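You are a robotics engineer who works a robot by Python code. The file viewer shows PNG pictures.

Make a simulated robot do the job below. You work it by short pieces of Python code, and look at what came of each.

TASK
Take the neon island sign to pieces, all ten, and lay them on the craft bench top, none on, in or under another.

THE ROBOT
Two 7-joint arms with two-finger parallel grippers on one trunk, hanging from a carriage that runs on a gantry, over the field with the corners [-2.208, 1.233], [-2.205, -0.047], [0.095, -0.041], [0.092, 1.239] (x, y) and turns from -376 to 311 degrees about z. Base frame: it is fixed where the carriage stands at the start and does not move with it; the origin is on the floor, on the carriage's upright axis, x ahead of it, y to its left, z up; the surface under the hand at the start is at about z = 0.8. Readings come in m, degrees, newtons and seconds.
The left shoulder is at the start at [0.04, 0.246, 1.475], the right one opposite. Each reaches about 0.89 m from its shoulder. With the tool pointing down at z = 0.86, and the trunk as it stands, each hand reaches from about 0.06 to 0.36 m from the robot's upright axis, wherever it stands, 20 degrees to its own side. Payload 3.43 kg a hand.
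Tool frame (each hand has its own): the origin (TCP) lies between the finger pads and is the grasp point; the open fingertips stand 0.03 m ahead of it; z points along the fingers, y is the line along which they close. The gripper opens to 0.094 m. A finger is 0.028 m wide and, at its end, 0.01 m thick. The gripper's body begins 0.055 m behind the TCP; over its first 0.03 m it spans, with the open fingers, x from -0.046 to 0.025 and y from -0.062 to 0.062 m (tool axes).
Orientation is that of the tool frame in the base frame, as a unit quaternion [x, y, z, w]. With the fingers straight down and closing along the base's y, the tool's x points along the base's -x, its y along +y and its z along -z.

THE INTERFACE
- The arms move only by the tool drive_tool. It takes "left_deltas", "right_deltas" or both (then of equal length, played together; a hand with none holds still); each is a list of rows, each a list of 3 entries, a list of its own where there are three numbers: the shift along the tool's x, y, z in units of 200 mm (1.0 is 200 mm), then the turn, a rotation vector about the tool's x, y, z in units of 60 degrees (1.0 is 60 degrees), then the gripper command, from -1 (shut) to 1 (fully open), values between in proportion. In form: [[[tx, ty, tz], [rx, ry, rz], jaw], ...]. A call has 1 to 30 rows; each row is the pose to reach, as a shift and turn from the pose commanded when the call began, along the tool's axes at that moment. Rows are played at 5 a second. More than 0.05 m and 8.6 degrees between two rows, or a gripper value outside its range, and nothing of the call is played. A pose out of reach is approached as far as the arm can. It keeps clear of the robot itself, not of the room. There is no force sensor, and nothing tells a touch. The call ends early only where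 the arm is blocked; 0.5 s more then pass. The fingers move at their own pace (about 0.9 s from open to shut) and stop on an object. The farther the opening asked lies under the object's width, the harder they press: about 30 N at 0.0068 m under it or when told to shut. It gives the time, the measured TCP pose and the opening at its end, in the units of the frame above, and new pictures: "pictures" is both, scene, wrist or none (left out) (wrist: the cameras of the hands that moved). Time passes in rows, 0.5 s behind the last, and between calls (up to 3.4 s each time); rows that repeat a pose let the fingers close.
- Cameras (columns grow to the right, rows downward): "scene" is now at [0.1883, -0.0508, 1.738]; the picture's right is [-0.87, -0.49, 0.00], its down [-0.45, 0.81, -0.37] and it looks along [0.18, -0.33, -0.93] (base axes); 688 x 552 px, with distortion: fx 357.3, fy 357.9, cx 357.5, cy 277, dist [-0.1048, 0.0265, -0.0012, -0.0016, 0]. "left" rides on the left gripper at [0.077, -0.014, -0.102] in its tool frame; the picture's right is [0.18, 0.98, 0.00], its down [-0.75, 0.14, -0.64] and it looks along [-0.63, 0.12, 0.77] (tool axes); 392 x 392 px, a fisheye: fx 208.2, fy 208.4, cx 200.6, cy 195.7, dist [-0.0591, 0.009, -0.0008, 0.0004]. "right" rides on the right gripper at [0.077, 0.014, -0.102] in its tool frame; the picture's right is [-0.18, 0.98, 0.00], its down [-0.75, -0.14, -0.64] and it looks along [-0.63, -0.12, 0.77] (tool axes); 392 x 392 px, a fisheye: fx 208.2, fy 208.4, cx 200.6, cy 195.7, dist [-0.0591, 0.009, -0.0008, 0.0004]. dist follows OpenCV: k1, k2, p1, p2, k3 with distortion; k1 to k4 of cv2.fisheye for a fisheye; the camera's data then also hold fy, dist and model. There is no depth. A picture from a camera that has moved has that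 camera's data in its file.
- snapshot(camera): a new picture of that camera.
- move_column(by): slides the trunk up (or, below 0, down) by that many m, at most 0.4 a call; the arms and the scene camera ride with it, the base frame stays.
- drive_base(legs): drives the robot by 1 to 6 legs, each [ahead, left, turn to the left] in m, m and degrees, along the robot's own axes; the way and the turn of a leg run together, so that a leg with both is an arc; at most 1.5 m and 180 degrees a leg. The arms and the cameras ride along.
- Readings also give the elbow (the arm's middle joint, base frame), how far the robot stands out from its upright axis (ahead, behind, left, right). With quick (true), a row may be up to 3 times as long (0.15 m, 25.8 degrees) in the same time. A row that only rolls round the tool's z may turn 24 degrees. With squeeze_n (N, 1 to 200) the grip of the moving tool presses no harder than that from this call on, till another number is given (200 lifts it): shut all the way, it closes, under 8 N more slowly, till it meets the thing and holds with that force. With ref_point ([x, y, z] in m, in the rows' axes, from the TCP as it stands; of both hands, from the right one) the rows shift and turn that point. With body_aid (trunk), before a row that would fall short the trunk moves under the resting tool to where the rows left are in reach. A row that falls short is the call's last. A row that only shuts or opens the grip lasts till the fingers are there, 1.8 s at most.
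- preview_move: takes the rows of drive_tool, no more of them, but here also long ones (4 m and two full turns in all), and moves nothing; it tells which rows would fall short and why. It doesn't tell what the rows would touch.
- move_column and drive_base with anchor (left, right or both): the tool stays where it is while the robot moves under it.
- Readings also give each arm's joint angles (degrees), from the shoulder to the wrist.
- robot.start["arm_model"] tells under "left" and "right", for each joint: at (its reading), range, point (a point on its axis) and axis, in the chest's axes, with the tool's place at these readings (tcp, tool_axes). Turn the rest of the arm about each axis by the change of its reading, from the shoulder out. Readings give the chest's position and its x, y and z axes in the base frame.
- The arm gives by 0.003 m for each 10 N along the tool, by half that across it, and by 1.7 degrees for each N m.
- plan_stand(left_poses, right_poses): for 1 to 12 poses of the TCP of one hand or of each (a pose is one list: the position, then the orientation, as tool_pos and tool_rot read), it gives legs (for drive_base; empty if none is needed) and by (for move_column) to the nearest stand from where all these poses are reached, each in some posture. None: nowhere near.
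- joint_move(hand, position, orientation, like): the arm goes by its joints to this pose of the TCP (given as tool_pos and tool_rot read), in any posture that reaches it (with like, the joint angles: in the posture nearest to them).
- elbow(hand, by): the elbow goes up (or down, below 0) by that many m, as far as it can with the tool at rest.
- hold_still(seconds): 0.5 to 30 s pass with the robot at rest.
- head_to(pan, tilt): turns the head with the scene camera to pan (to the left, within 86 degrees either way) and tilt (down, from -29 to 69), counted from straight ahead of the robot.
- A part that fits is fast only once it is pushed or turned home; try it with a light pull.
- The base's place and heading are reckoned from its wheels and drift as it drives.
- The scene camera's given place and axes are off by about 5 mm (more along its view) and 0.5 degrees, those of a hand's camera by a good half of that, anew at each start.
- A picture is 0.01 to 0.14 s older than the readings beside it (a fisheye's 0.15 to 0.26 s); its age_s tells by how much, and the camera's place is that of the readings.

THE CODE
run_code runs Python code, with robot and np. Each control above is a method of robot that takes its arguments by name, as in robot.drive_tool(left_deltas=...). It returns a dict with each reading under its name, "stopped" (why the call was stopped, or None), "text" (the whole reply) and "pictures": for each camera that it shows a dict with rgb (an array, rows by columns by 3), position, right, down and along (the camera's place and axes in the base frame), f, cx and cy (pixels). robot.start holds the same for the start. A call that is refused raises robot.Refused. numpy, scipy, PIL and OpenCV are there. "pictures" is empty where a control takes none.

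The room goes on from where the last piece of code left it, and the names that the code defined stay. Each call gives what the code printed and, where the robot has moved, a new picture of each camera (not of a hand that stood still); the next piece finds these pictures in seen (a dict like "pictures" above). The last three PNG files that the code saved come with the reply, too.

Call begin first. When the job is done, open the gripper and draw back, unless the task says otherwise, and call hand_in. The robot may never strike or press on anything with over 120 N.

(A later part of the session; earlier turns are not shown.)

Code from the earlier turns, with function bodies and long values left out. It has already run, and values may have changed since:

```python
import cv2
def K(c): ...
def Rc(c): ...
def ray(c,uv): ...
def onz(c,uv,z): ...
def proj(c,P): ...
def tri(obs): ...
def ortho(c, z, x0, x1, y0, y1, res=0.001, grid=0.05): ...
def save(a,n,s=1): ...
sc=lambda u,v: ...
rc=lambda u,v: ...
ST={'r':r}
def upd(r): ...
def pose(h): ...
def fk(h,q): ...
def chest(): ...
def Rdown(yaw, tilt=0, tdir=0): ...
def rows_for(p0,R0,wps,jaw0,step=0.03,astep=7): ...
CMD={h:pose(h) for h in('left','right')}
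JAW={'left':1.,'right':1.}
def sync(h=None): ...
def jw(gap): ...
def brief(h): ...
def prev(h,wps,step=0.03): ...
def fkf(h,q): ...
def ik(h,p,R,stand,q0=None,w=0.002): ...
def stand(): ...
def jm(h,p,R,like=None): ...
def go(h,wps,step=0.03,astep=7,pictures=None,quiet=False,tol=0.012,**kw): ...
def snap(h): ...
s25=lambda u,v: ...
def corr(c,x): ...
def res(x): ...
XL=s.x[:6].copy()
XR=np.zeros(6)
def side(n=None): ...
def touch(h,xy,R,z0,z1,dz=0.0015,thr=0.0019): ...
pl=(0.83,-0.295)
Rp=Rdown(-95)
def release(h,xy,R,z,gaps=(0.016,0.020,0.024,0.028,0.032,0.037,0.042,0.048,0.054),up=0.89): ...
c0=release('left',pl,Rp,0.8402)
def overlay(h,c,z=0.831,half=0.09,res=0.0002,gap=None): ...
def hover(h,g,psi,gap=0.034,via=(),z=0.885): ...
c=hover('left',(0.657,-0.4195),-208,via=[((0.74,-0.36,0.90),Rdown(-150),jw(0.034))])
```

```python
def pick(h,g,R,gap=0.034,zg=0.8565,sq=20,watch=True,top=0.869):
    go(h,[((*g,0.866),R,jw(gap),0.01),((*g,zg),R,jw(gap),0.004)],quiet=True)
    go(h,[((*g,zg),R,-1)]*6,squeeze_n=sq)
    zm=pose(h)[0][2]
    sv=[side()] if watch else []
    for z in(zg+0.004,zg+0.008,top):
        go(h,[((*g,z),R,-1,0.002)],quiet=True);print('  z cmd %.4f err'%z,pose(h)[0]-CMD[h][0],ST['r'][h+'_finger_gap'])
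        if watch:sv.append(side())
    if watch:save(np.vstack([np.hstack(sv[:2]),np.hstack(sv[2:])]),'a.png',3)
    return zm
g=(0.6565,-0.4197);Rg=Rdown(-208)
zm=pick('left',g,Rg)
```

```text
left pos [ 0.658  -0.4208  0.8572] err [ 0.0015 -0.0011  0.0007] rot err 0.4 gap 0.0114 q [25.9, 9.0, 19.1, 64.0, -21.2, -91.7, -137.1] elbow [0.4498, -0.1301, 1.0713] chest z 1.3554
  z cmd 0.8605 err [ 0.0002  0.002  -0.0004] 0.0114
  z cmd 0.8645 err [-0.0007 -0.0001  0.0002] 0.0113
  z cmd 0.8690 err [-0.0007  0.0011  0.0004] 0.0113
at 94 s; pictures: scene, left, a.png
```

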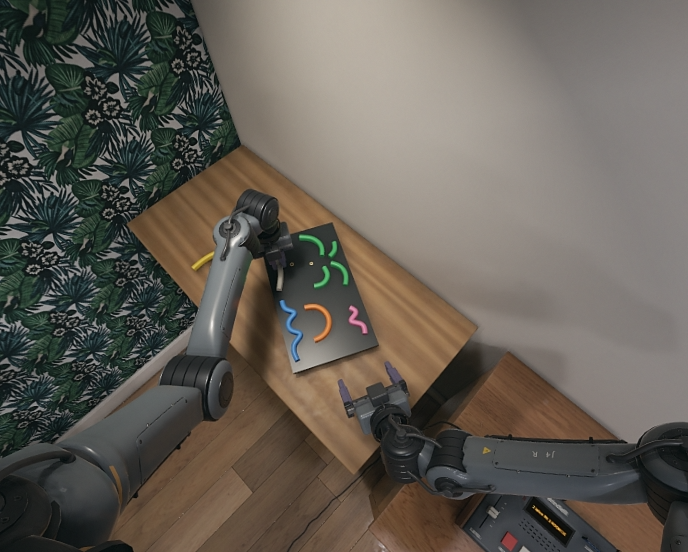

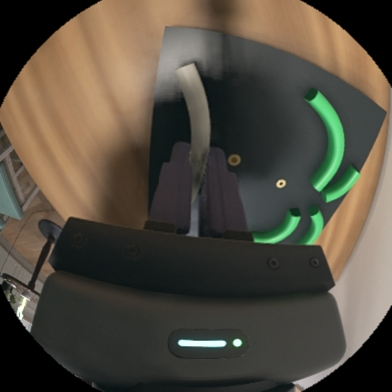

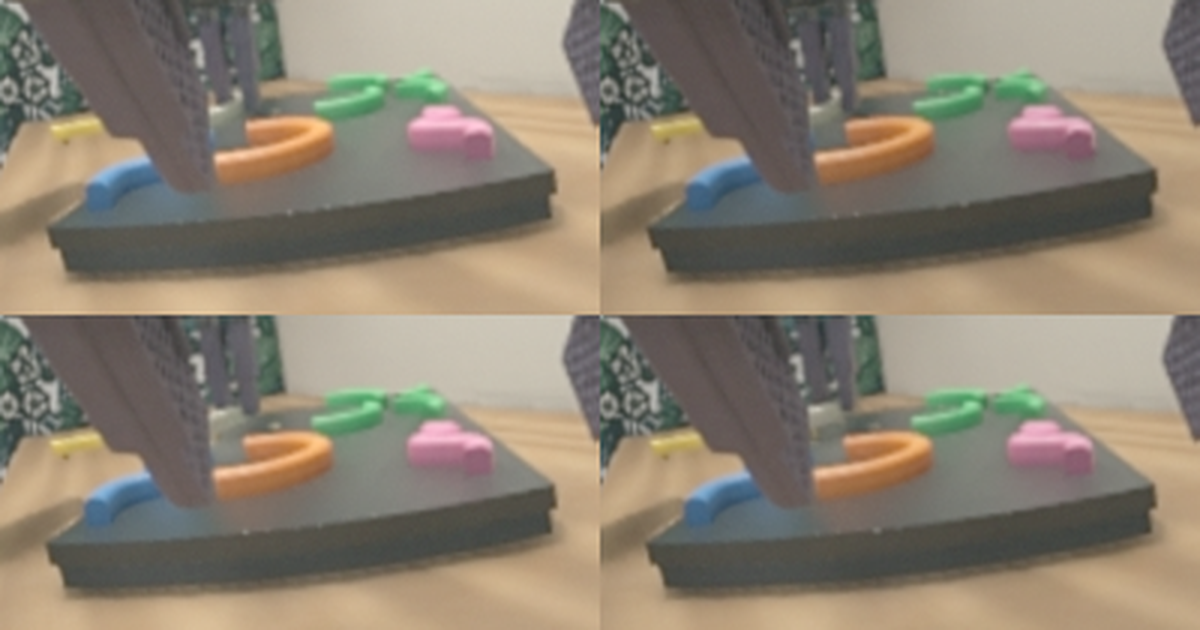

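```python
go('left',[((*g,0.88),Rg,-1,0.004),((*g,0.895),Rg,-1,0.01)])
c=snap('left');save(c['rgb'],'c.png',2)
pl=(0.645,-0.295);Rp=Rdown(-200)
w=[((*pl,0.89),Rp,-1,0.02),((*pl,0.852),Rp,-1,0.008)]
t=prev('left',w)['text'];print(t);assert t.startswith('every')
go('left',w)
zc=touch('left',pl,Rp,0.846,0.835);print(zc)
c=snap('left');save(c['rgb'],'a.png',2)
```

```text
left pos [ 0.6575 -0.418   0.8956] err [0.001  0.0017 0.0006] rot err 0.2 gap 0.0113 q [26.2, 7.5, 21.6, 70.3, -22.8, -98.2, -137.0] elbow [0.4442, -0.1328, 1.0681] chest z 1.3554
every row is in reach
left pos [ 0.6442 -0.296   0.8523] err [-0.0008 -0.001   0.0003] rot err 0.4 gap 0.0113 q [8.8, 1.8, 33.0, 89.0, -25.8, -98.0, -136.3] elbow [0.3838, -0.0494, 1.0252] chest z 1.3554
0.8460 meas 0.8470 e 0.0010 gap 0.0113
0.8445 meas 0.8450 e 0.0005 gap 0.0113
0.8430 meas 0.8439 e 0.0009 gap 0.0113
0.8415 meas 0.8420 e 0.0005 gap 0.0113
0.8400 meas 0.8419 e 0.0019 gap 0.0113
0.8385 meas 0.8419 e 0.0034 gap 0.0113
0.8419
at 103 s; pictures: scene, left, c.png, a.png
```

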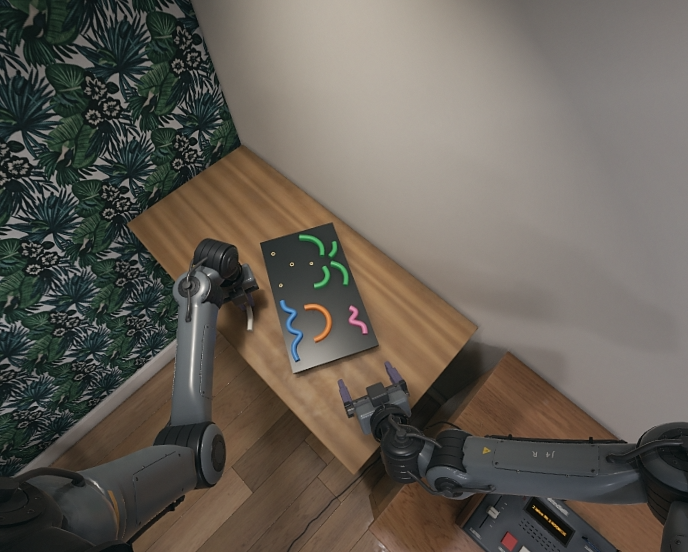

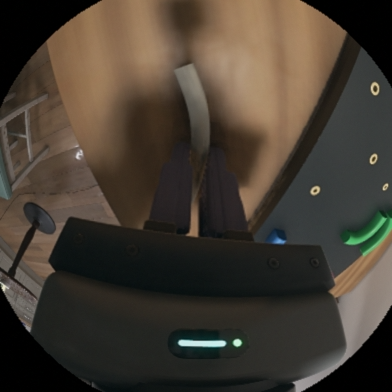

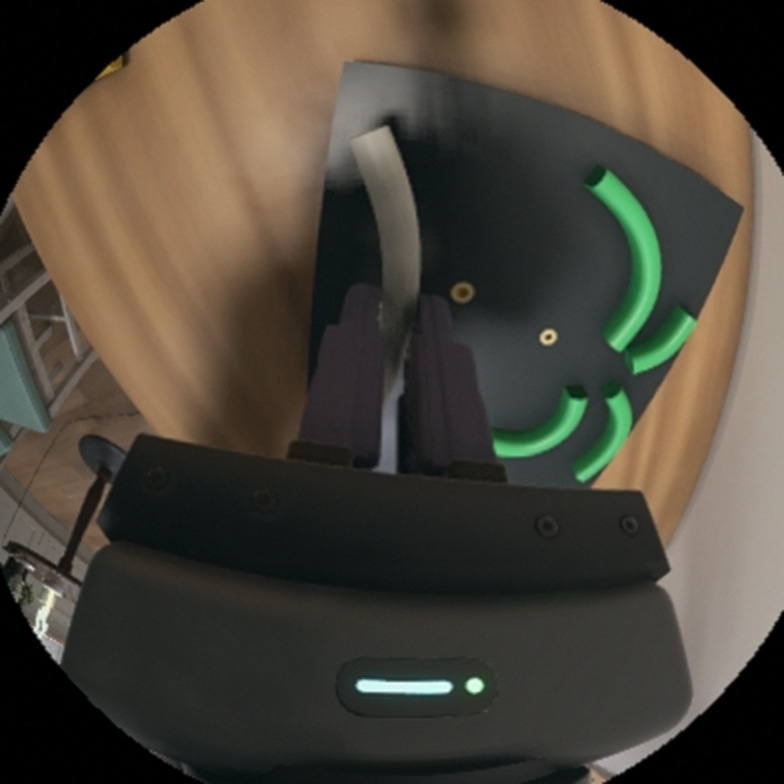

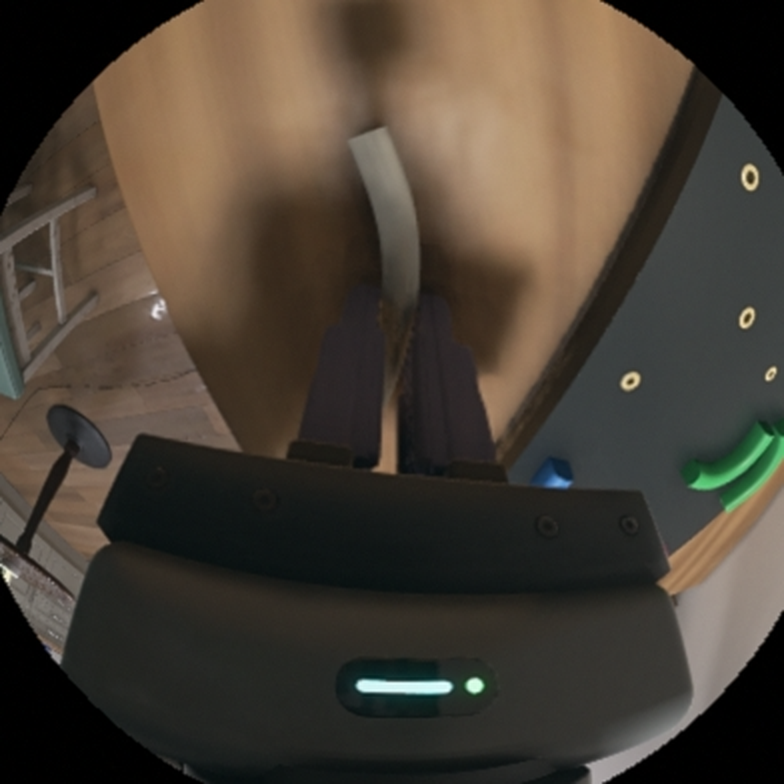

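```python
c0=release('left',pl,Rp,0.8415)
c=snap('left');save(np.hstack([c0['rgb'][40:240,120:280],c['rgb'][40:240,120:280]]),'a.png',4)
go('left',[((0.66,-0.45,0.90),Rdown(-180),jw(0.034))])
r=upd(robot.move_column(by=-0.06,anchor='both'));print(r['text']);sync()
```

```text
left pos [ 0.6454 -0.2948  0.8414] err [ 0.0004  0.0002 -0.0001] rot err 0.3 gap 0.0542 q [8.5, 2.4, 32.6, 87.3, -25.9, -96.4, -135.8] elbow [0.3863, -0.0483, 1.0244] chest z 1.3554
left pos [ 0.6439 -0.2938  0.8915] err [-0.0011  0.0012  0.0015] rot err 0.3 gap 0.0542 q [10.8, -0.1, 35.4, 94.1, -27.0, -104.4, -137.6] elbow [0.38, -0.0678, 1.029] chest z 1.3554
left pos [ 0.6609 -0.4514  0.9001] err [ 0.0009 -0.0014  0.0001] rot err 0.4 gap 0.0393 q [31.4, 8.9, 16.3, 62.9, -14.0, -95.6, -113.5] elbow [0.4555, -0.154, 1.0841] chest z 1.3554
clock: 113.4
left_tool_pos: [0.6604, -0.4515, 0.9003]
left_tool_rot: [1.0, 0.0, 0.001, -0.003]
left_finger_gap: 0.034
left_joint angles: [32.4, 8.1, 16.6, 70.8, -10.1, -104.3, -117.4]
left_elbow: [0.456, -0.1618, 1.0336]
right_tool_pos: [0.2798, -0.3483, 0.8863]
right_tool_rot: [0.199, 0.885, -0.091, 0.411]
right_finger_gap: 0.094
right_joint angles: [73.7, 18.2, -127.2, 115.2, 6.9, -54.2, 91.0]
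right_elbow: [-0.1083, -0.4719, 1.1895]
trunk travel left (down, up): [-0.449, 0.332]
robot x, y, heading: [0.0869, -0.0306, -71.1]
stands out: [0.64, 0.094, 0.506, 0.402]
chest position: [0.0873, -0.029, 1.2985]
chest axes: [[0.3259, -0.9454, 0.0], [0.9454, 0.3259, 0.0], [-0.0001, 0.0, 1.0]]
head pan, tilt: [25.0, 61.9]
at 113 s; pictures: scene, left, a.png
```

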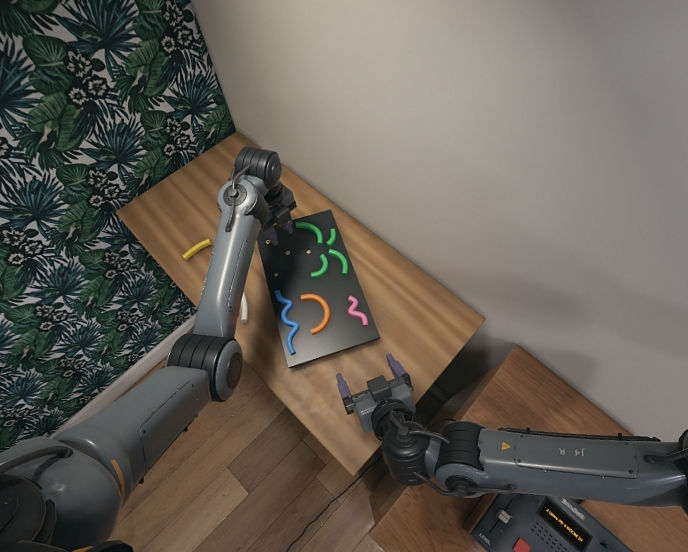

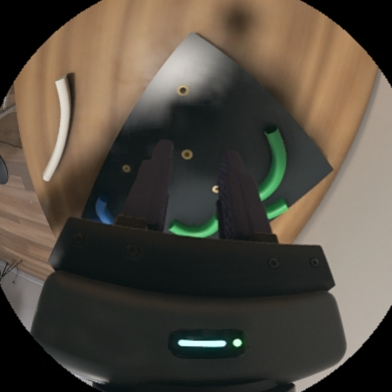

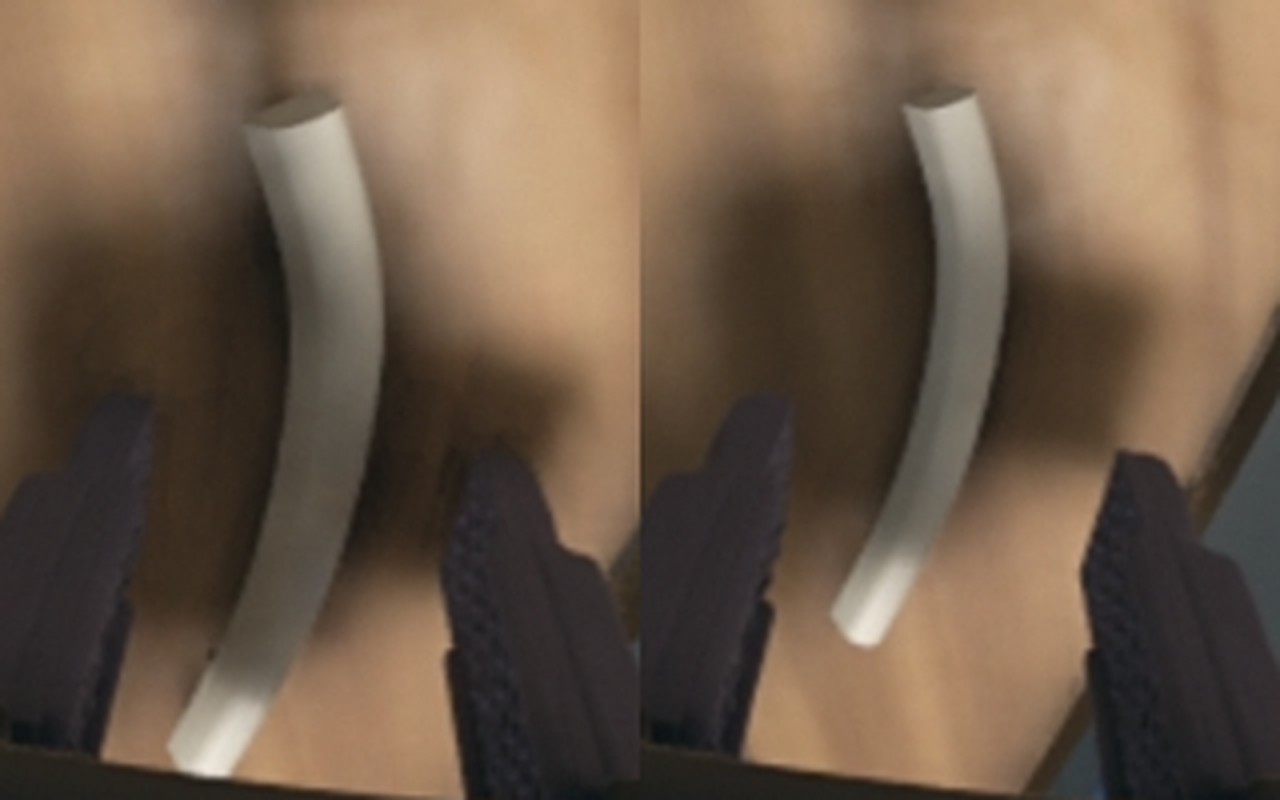

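```python
Rh=Rdown(-25,35,-25);hp=(0.475,-0.450)
w=[((0.30,-0.37,0.91),Rdown(-25,40,-25),-1),((*hp,0.90),Rh,-1),((*hp,0.872),Rh,-1,0.01)]
t=prev('right',w+[((*hp,0.85),Rh,-1)])['text'];print(t);assert t.startswith('every')
go('right',w,squeeze_n=20)
c=snap('right');save(overlay('right',c,z=0.826),'b.png');save(c['rgb'],'a.png',2.5)
```

```text
every row is in reach
right pos [ 0.4754 -0.4504  0.873 ] err [ 0.0004 -0.0004  0.001 ] rot err 0.5 gap 0.022 q [70.4, -11.8, -102.6, 58.6, -38.0, -23.7, 103.4] elbow [0.0602, -0.402, 1.178] chest z 1.2943
at 117 s; pictures: scene, right, b.png, a.png
```

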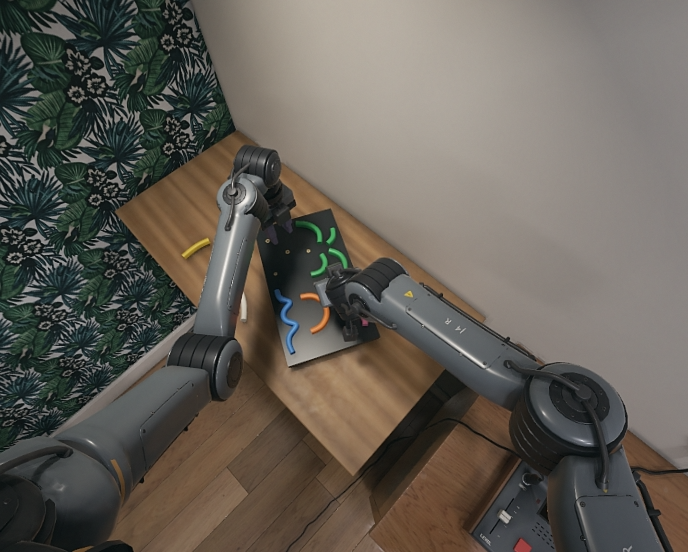

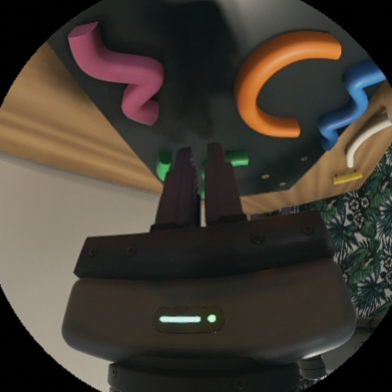

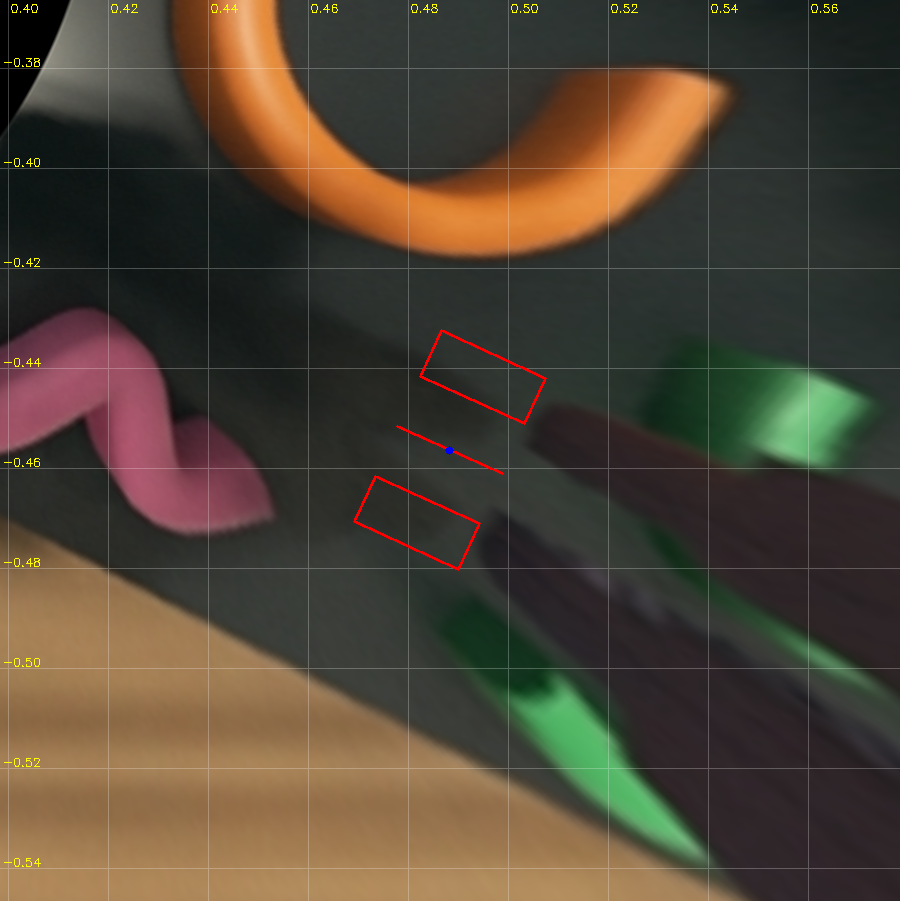

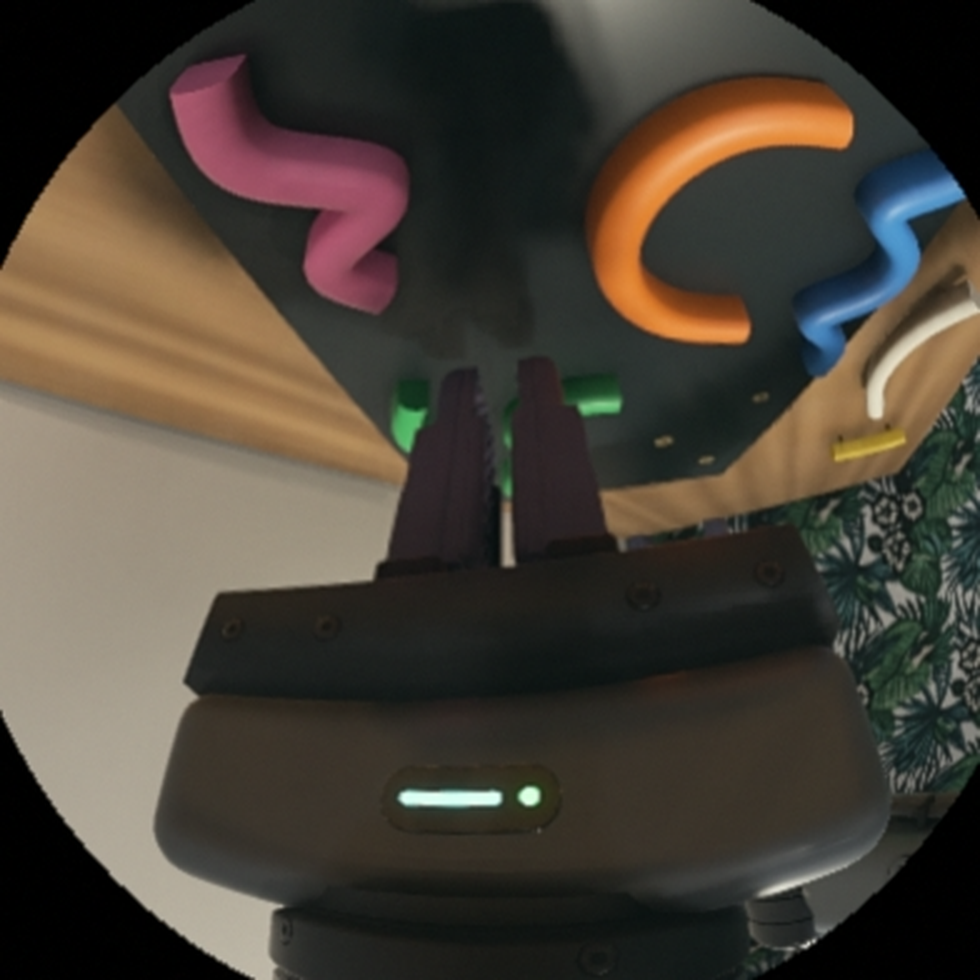

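```python
hp=(0.474,-0.447)
go('right',[((*hp,0.872),Rh,-1)]*4+[((*hp,0.863),Rh,-1,0.004)])
zh=touch('right',hp,Rh,0.861,0.846,thr=0.002);print(zh)
c=hover('left',(0.640,-0.536),-179)
brief('right')
```

```text
right pos [ 0.4751 -0.4491  0.8623] err [ 0.0011 -0.0021 -0.0007] rot err 0.2 gap 0.0 q [69.3, -12.2, -103.1, 57.3, -36.8, -23.7, 102.4] elbow [0.0616, -0.3994, 1.1737] chest z 1.2944
0.8610 meas 0.8603 e -0.0007 gap 0.0000
0.8595 meas 0.8587 e -0.0008 gap 0.0000
0.8580 meas 0.8590 e 0.0010 gap 0.0000
0.8565 meas 0.8557 e -0.0008 gap 0.0000
0.8550 meas 0.8557 e 0.0007 gap 0.0000
0.8535 meas 0.8557 e 0.0022 gap 0.0000
0.8557
every row is in reach
left pos [ 0.6419 -0.5367  0.8863] err [ 0.0019 -0.0007  0.0013] rot err 0.3 gap 0.034 q [45.9, 7.9, 8.3, 47.2, -7.7, -93.4, -111.8] elbow [0.4706, -0.2187, 1.0825] chest z 1.2944
right pos [ 0.4752 -0.447   0.8557] err [0.0012 0.     0.0022] rot err 0.3 gap 0.0 q [68.6, -12.4, -103.4, 56.5, -36.0, -23.5, 101.7] elbow [0.0643, -0.3975, 1.1684] chest z 1.2944
at 123 s; pictures: scene, right, left, b.png
```

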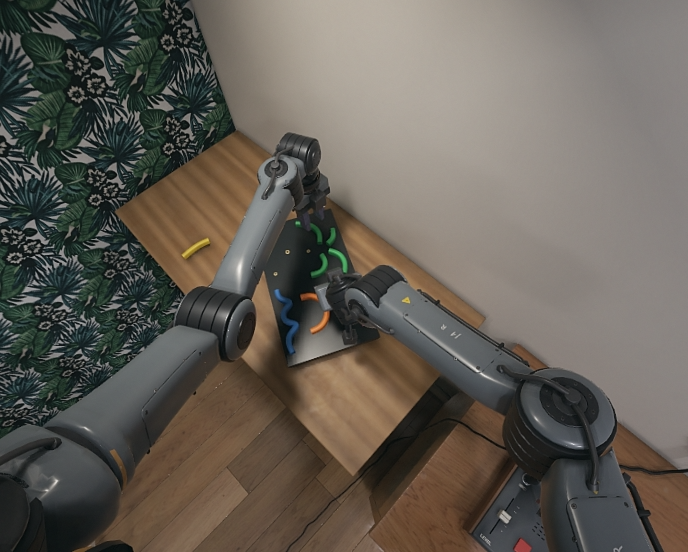

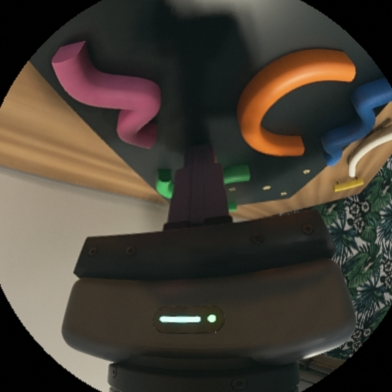

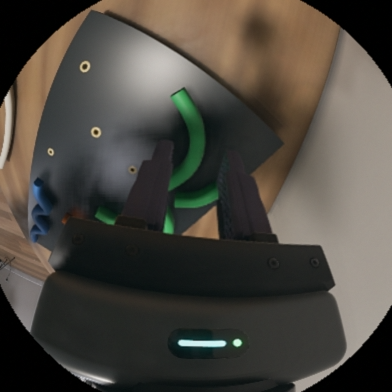

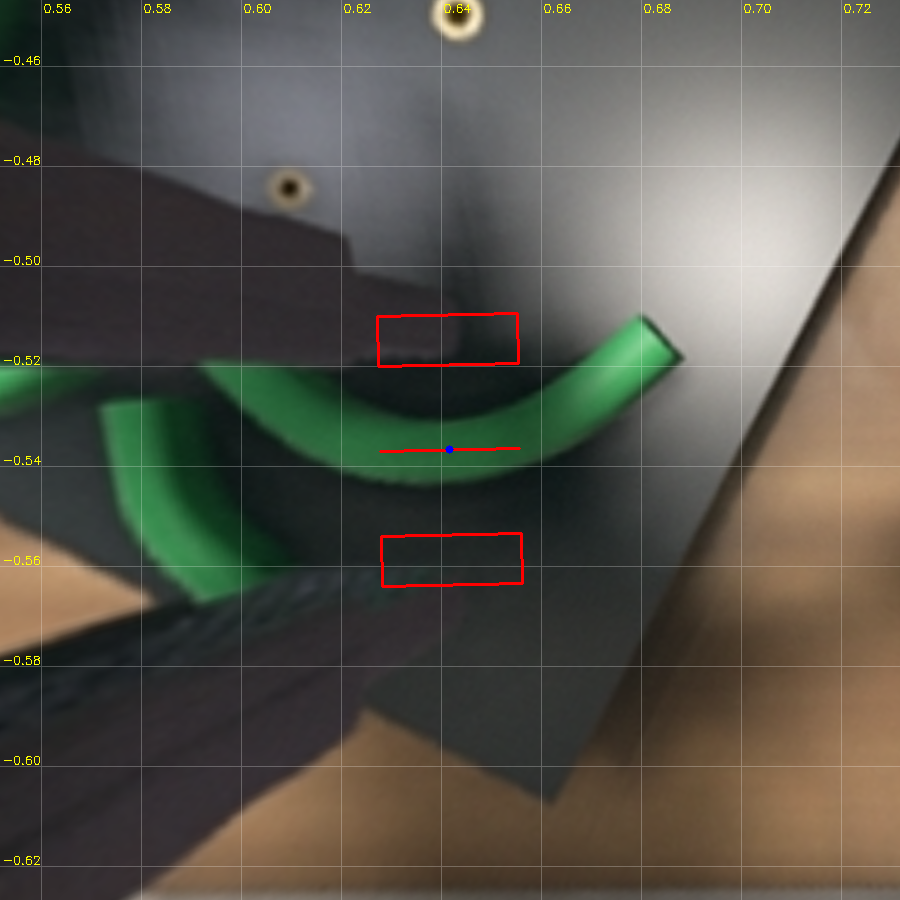

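```python
def pick(h,g,R,gap=0.034,zg=0.8565,sq=20,top=0.869):
    go(h,[((*g,0.866),R,jw(gap),0.01),((*g,zg),R,jw(gap),0.004)],quiet=True)
    go(h,[((*g,zg),R,-1)]*7,squeeze_n=sq)
    zm=pose(h)[0][2];sv=[snap(h)['rgb']]
    for z in(zg+0.004,zg+0.008,top):
        go(h,[((*g,z),R,-1,0.002)],quiet=True);print('  z cmd %.4f err'%z,pose(h)[0]-CMD[h][0],ST['r'][h+'_finger_gap'])
        sv.append(robot.snapshot(camera=h)['pictures'][h]['rgb'])
    sv=[s_[:260] for s_ in sv]
    save(np.vstack([np.hstack(sv[:2]),np.hstack(sv[2:])]),'a.png',1.7)
    return zm
g=(0.6385,-0.5363);Rg=Rdown(-179)
zm=pick('left',g,Rg);brief('right')
```

```text
left pos [ 0.6388 -0.535   0.857 ] err [0.0003 0.0013 0.0005] rot err 0.2 gap 0.0134 q [46.1, 8.0, 7.7, 42.2, -7.6, -88.8, -111.3] elbow [0.4667, -0.2176, 1.0853] chest z 1.2944
  z cmd 0.8605 err [-0.0007  0.0005  0.001 ] 0.0133
  z cmd 0.8645 err [ 0.001  -0.0003 -0.0001] 0.0133
  z cmd 0.8690 err [ 0.0015 -0.0001  0.0001] 0.0133
right pos [ 0.4751 -0.447   0.8557] err [0.0011 0.     0.0022] rot err 0.3 gap 0.0 q [68.6, -12.4, -103.4, 56.5, -36.0, -23.5, 101.7] elbow [0.0643, -0.3975, 1.1684] chest z 1.2945
at 130 s; pictures: scene, left, a.png
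```

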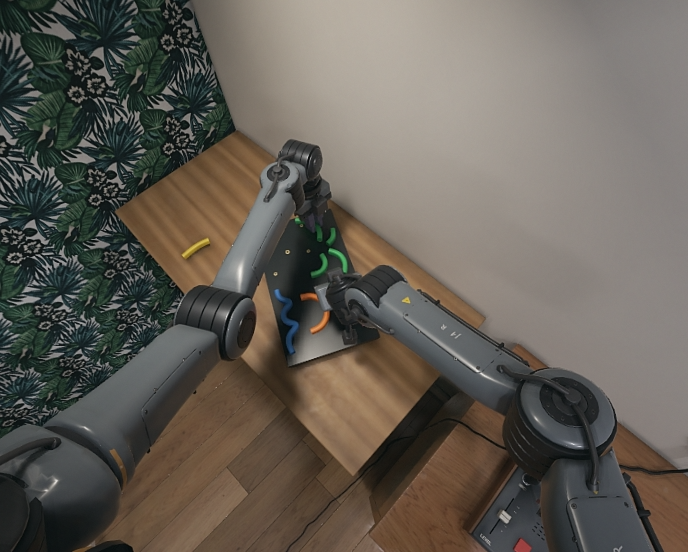

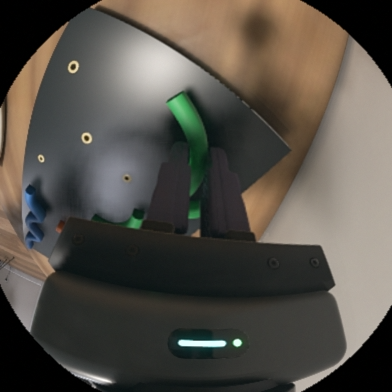

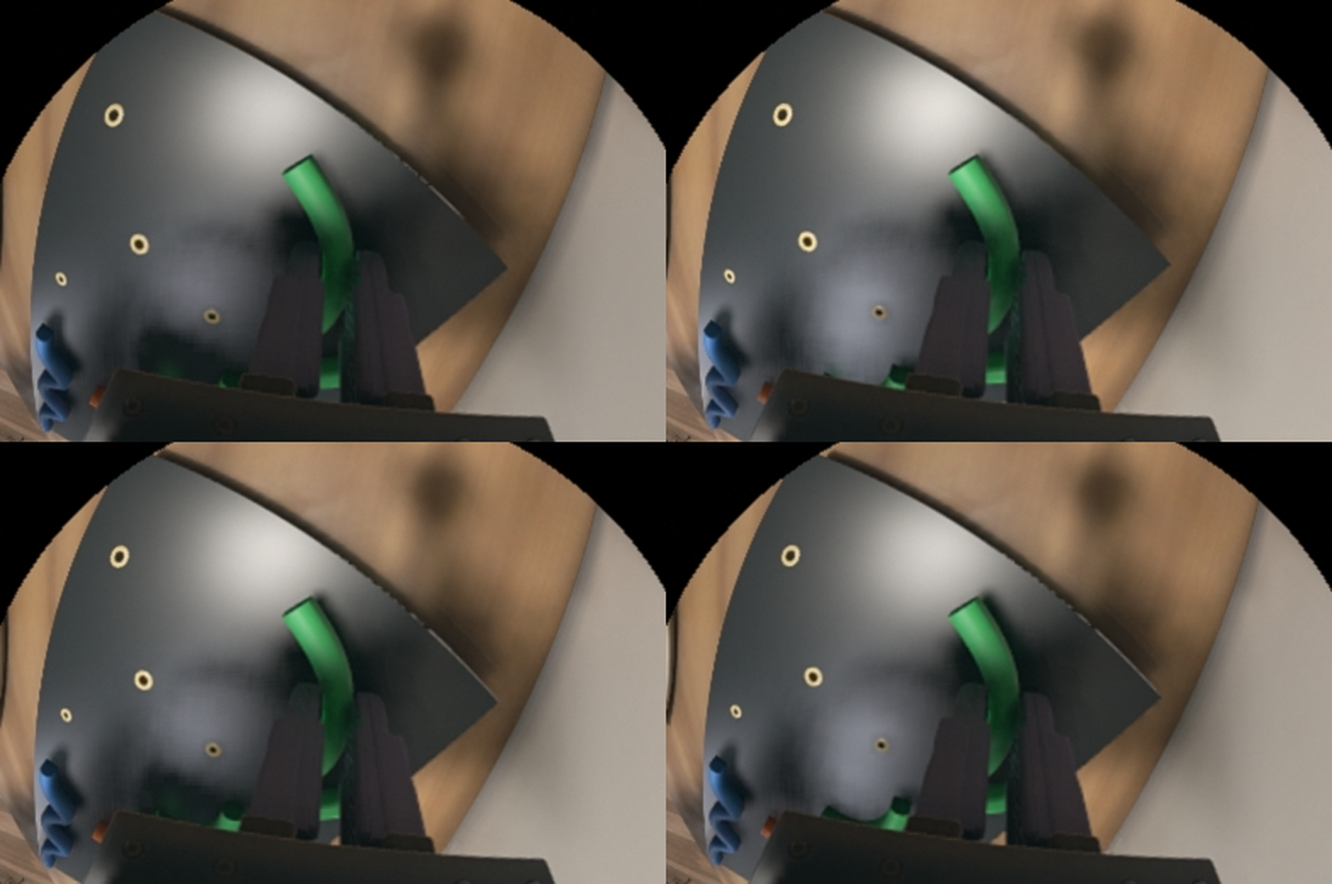

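```python
def place(h,pl,psi,via=(),zc=0.895):
    Rp=Rdown(psi)
    p,R=CMD[h]
    go(h,[((p[0],p[1],0.88),R,-1,0.004),((p[0],p[1],zc),R,-1,0.01)],quiet=True)
    w=list(via)+[((*pl,zc-0.005),Rp,-1,0.025)]
    t=prev(h,w+[((*pl,0.836),Rp,-1)])['text'];print(t);assert t.startswith('every')
    go(h,w,step=0.025)
    go(h,[((*pl,0.852),Rp,-1,0.008)],quiet=True)
    z=touch(h,pl,Rp,0.846,0.834);print('contact',z)
    return z,Rp
def finish(h,pl,Rp,z,**kw):
    c0=release(h,pl,Rp,z-0.0003,**kw)
    c=snap(h);save(np.hstack([c0['rgb'][20:250,100:300],c['rgb'][20:250,100:300]]),'a.png',3)
pl=(0.902,-0.283)
z,Rp=place('left',pl,-95,via=[((0.74,-0.42,0.895),Rdown(-145),-1)])
if z:finish('left',pl,Rp,z)
```

```text
every row is in reach
left pos [ 0.9007 -0.2835  0.8886] err [-0.0013 -0.0005 -0.0014] rot err 0.3 gap 0.0133 q [42.5, 30.8, 29.2, 40.0, 17.1, -90.7, -82.8] elbow [0.5752, -0.1278, 1.1066] chest z 1.2964
0.8460 meas 0.8451 e -0.0009 gap 0.0133
0.8445 meas 0.8425 e -0.0020 gap 0.0133
0.8430 meas 0.8400 e -0.0030 gap 0.0133
0.8415 meas 0.8395 e -0.0020 gap 0.0133
0.8400 meas 0.8395 e -0.0005 gap 0.0133
0.8385 meas 0.8402 e 0.0017 gap 0.0133
contact 0.8402
left pos [ 0.9011 -0.2829  0.8373] err [-0.0009  0.0001 -0.0026] rot err 0.4 gap 0.0544 q [46.9, 32.7, 30.0, 24.3, 12.3, -79.1, -79.4] elbow [0.588, -0.1332, 1.128] chest z 1.2964
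left pos [ 0.902  -0.283   0.8873] err [ 0.      0.     -0.0027] rot err 0.4 gap 0.0544 q [42.6, 31.1, 29.5, 39.4, 15.6, -90.5, -81.5] elbow [0.5796, -0.1226, 1.105] chest z 1.2964
at 147 s; pictures: scene, left, a.png
```

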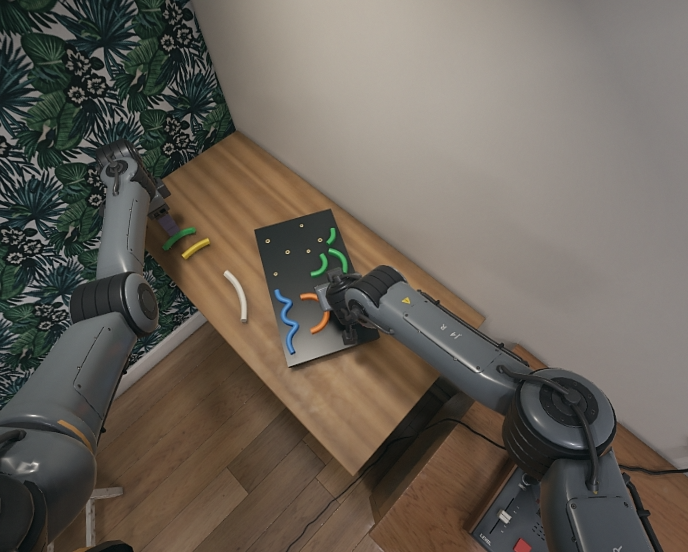

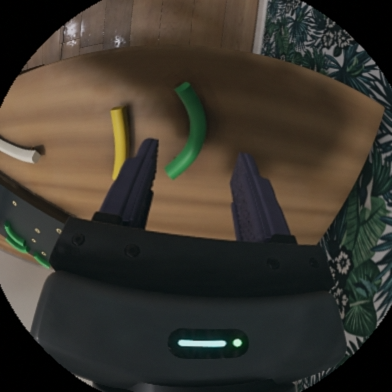

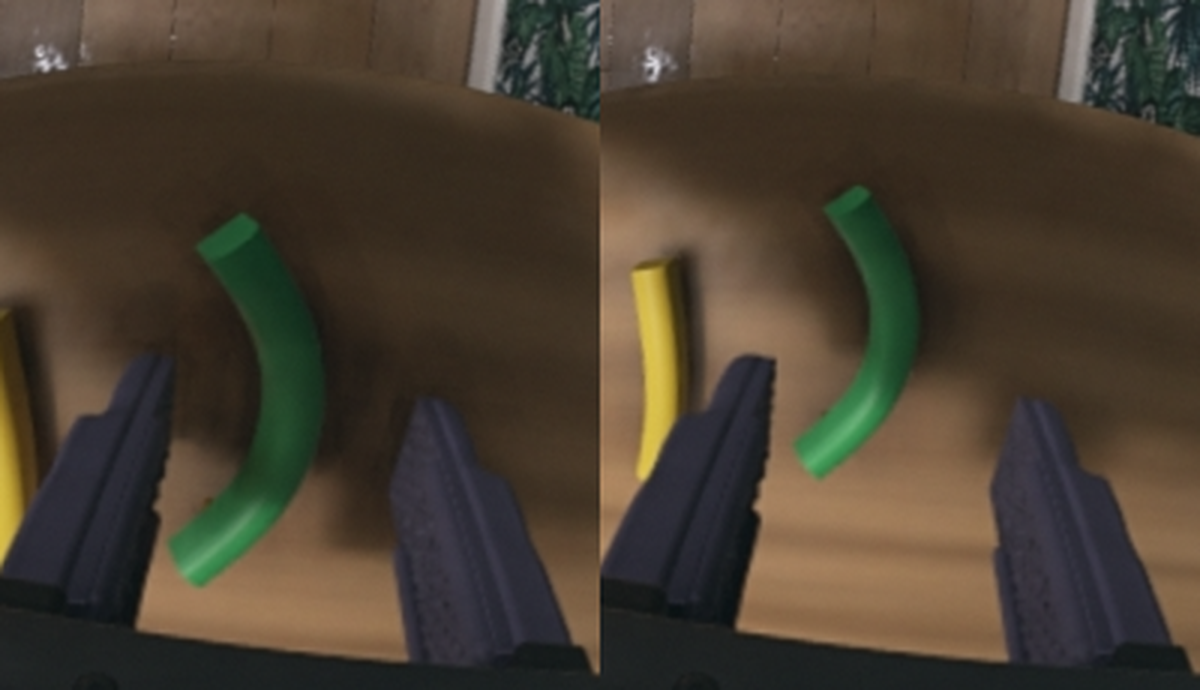

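```python
c=hover('left',(0.587,-0.549),-61,via=[((0.70,-0.47,0.89),Rdown(-90),jw(0.034))],z=0.88)
brief('right');print(ST['r']['stands out'])
```

```text
every row is in reach
left pos [ 0.587  -0.5489  0.8794] err [ 0.      0.0001 -0.0006] rot err 0.5 gap 0.0338 q [49.6, -0.1, 0.7, 40.5, 47.9, -89.6, -38.3] elbow [0.4238, -0.2516, 1.1004] chest z 1.2963
right pos [ 0.4752 -0.447   0.8557] err [0.0012 0.     0.0022] rot err 0.3 gap 0.0 q [68.4, -12.5, -103.6, 56.2, -35.7, -23.4, 101.6] elbow [0.0632, -0.3954, 1.1713] chest z 1.2963
[0.708, 0.094, 0.36, 0.315]
at 152 s; pictures: scene, left, b.png
```

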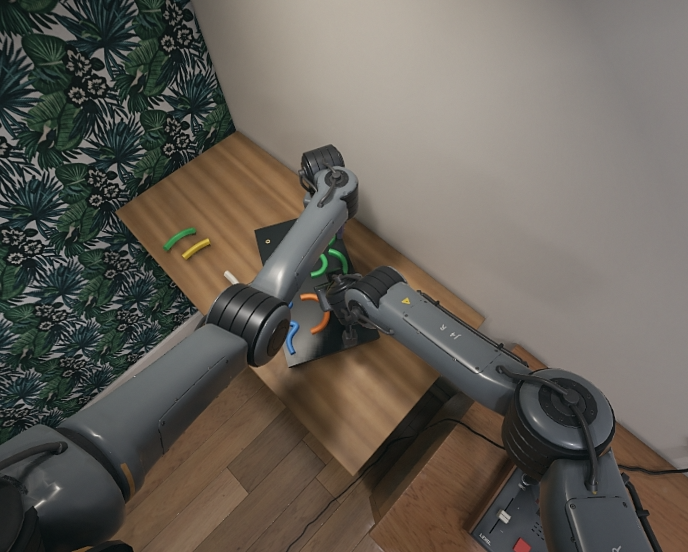

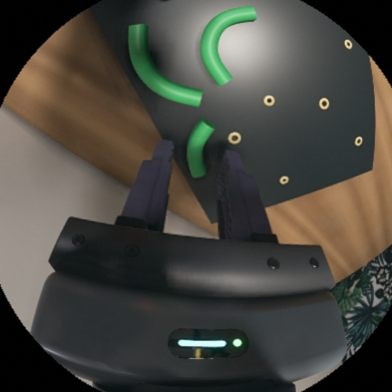

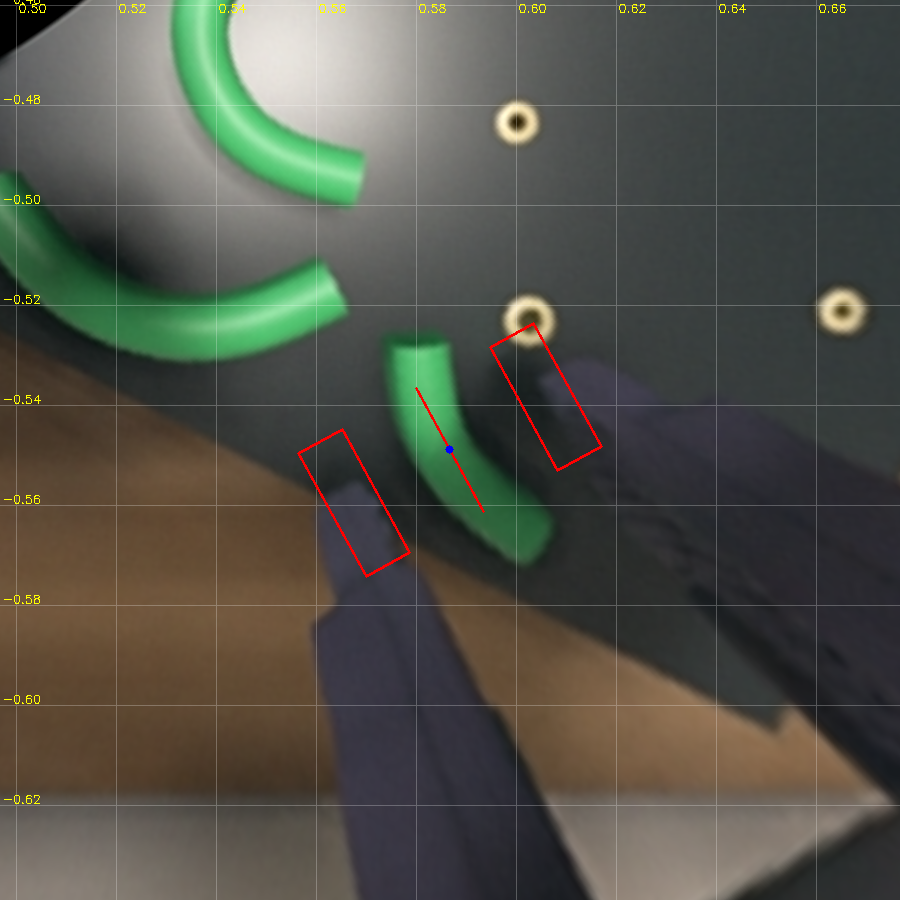

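```python
g=(0.5873,-0.5485);Rg=Rdown(-61)
zm=pick('left',g,Rg);brief('right')
```

```text
left pos [ 0.5875 -0.5478  0.8573] err [0.0002 0.0007 0.0008] rot err 0.5 gap 0.0149 q [49.7, -1.1, 4.0, 37.0, 44.7, -84.8, -36.0] elbow [0.419, -0.2492, 1.1017] chest z 1.2963
  z cmd 0.8605 err [-0.0002  0.001  -0.0007] 0.0145
  z cmd 0.8645 err [ 0.0004 -0.0013 -0.0007] 0.0145
  z cmd 0.8690 err [-0.0001 -0.0008  0.0002] 0.0145
right pos [ 0.4752 -0.447   0.8557] err [0.0012 0.     0.0022] rot err 0.4 gap 0.0 q [68.4, -12.5, -103.6, 56.2, -35.7, -23.4, 101.6] elbow [0.0632, -0.3954, 1.1713] chest z 1.2963
at 159 s; pictures: scene, left, a.png
```

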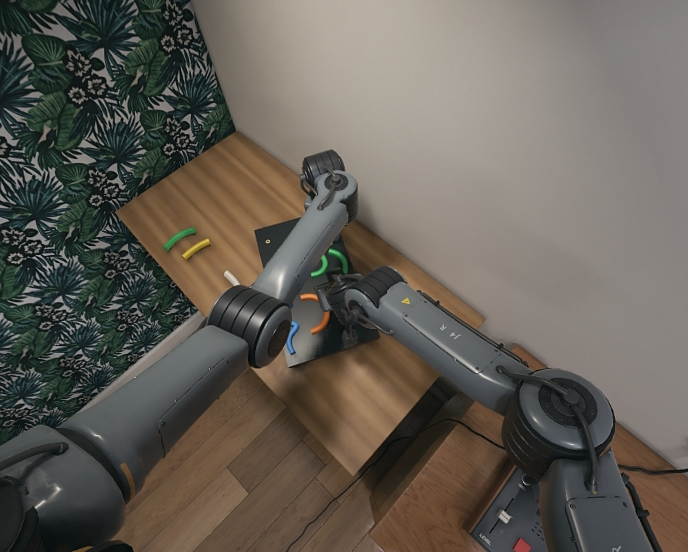

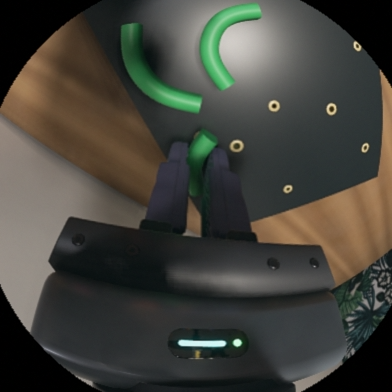

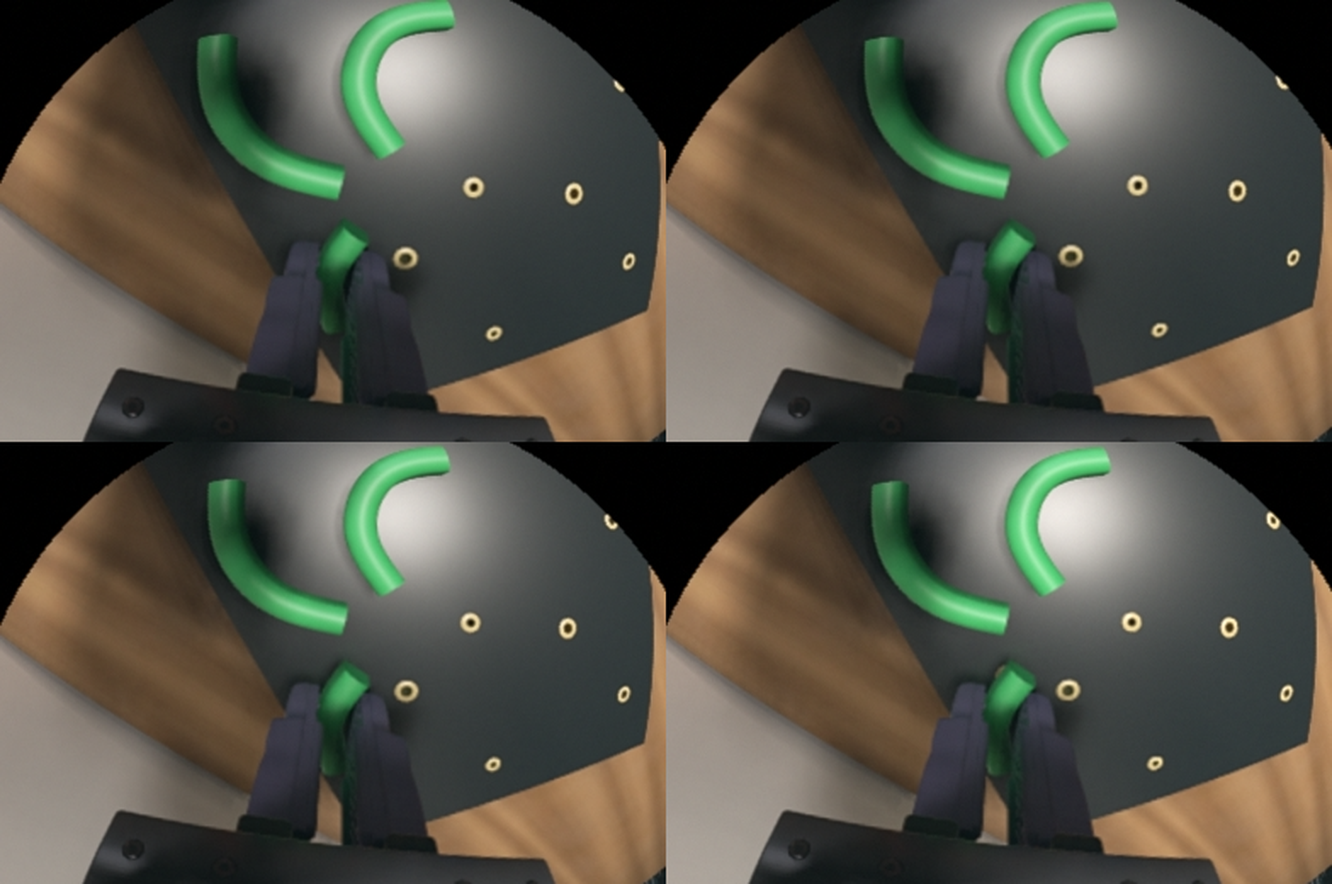

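```python
pl=(0.822,-0.40)
z,Rp=place('left',pl,-85,via=[((0.68,-0.49,0.89),Rdown(-80),-1)],zc=0.888)
if z:finish('left',pl,Rp,z,gaps=(0.018,0.022,0.026,0.030,0.034,0.038,0.043,0.048))
```

```text
every row is in reach
left pos [ 0.8223 -0.3983  0.8818] err [ 0.0003  0.0017 -0.0012] rot err 0.3 gap 0.0145 q [47.8, 21.5, 19.3, 37.7, 22.2, -88.8, -64.7] elbow [0.5401, -0.1804, 1.1117] chest z 1.2963
0.8460 meas 0.8450 e -0.0010 gap 0.0145
0.8445 meas 0.8423 e -0.0022 gap 0.0145
0.8430 meas 0.8418 e -0.0012 gap 0.0145
0.8415 meas 0.8405 e -0.0010 gap 0.0145
0.8400 meas 0.8405 e 0.0005 gap 0.0145
contact 0.8405
left pos [ 0.8225 -0.4001  0.8385] err [ 0.0005 -0.0001 -0.0017] rot err 0.4 gap 0.0488 q [51.3, 22.3, 21.4, 24.9, 17.2, -78.9, -61.1] elbow [0.5508, -0.1885, 1.1287] chest z 1.2963
left pos [ 0.8228 -0.4005  0.8887] err [ 0.0008 -0.0005 -0.0013] rot err 0.4 gap 0.0488 q [48.6, 21.5, 18.8, 37.3, 24.8, -89.1, -67.0] elbow [0.5428, -0.1805, 1.1128] chest z 1.2965
at 174 s; pictures: scene, left, a.png
```

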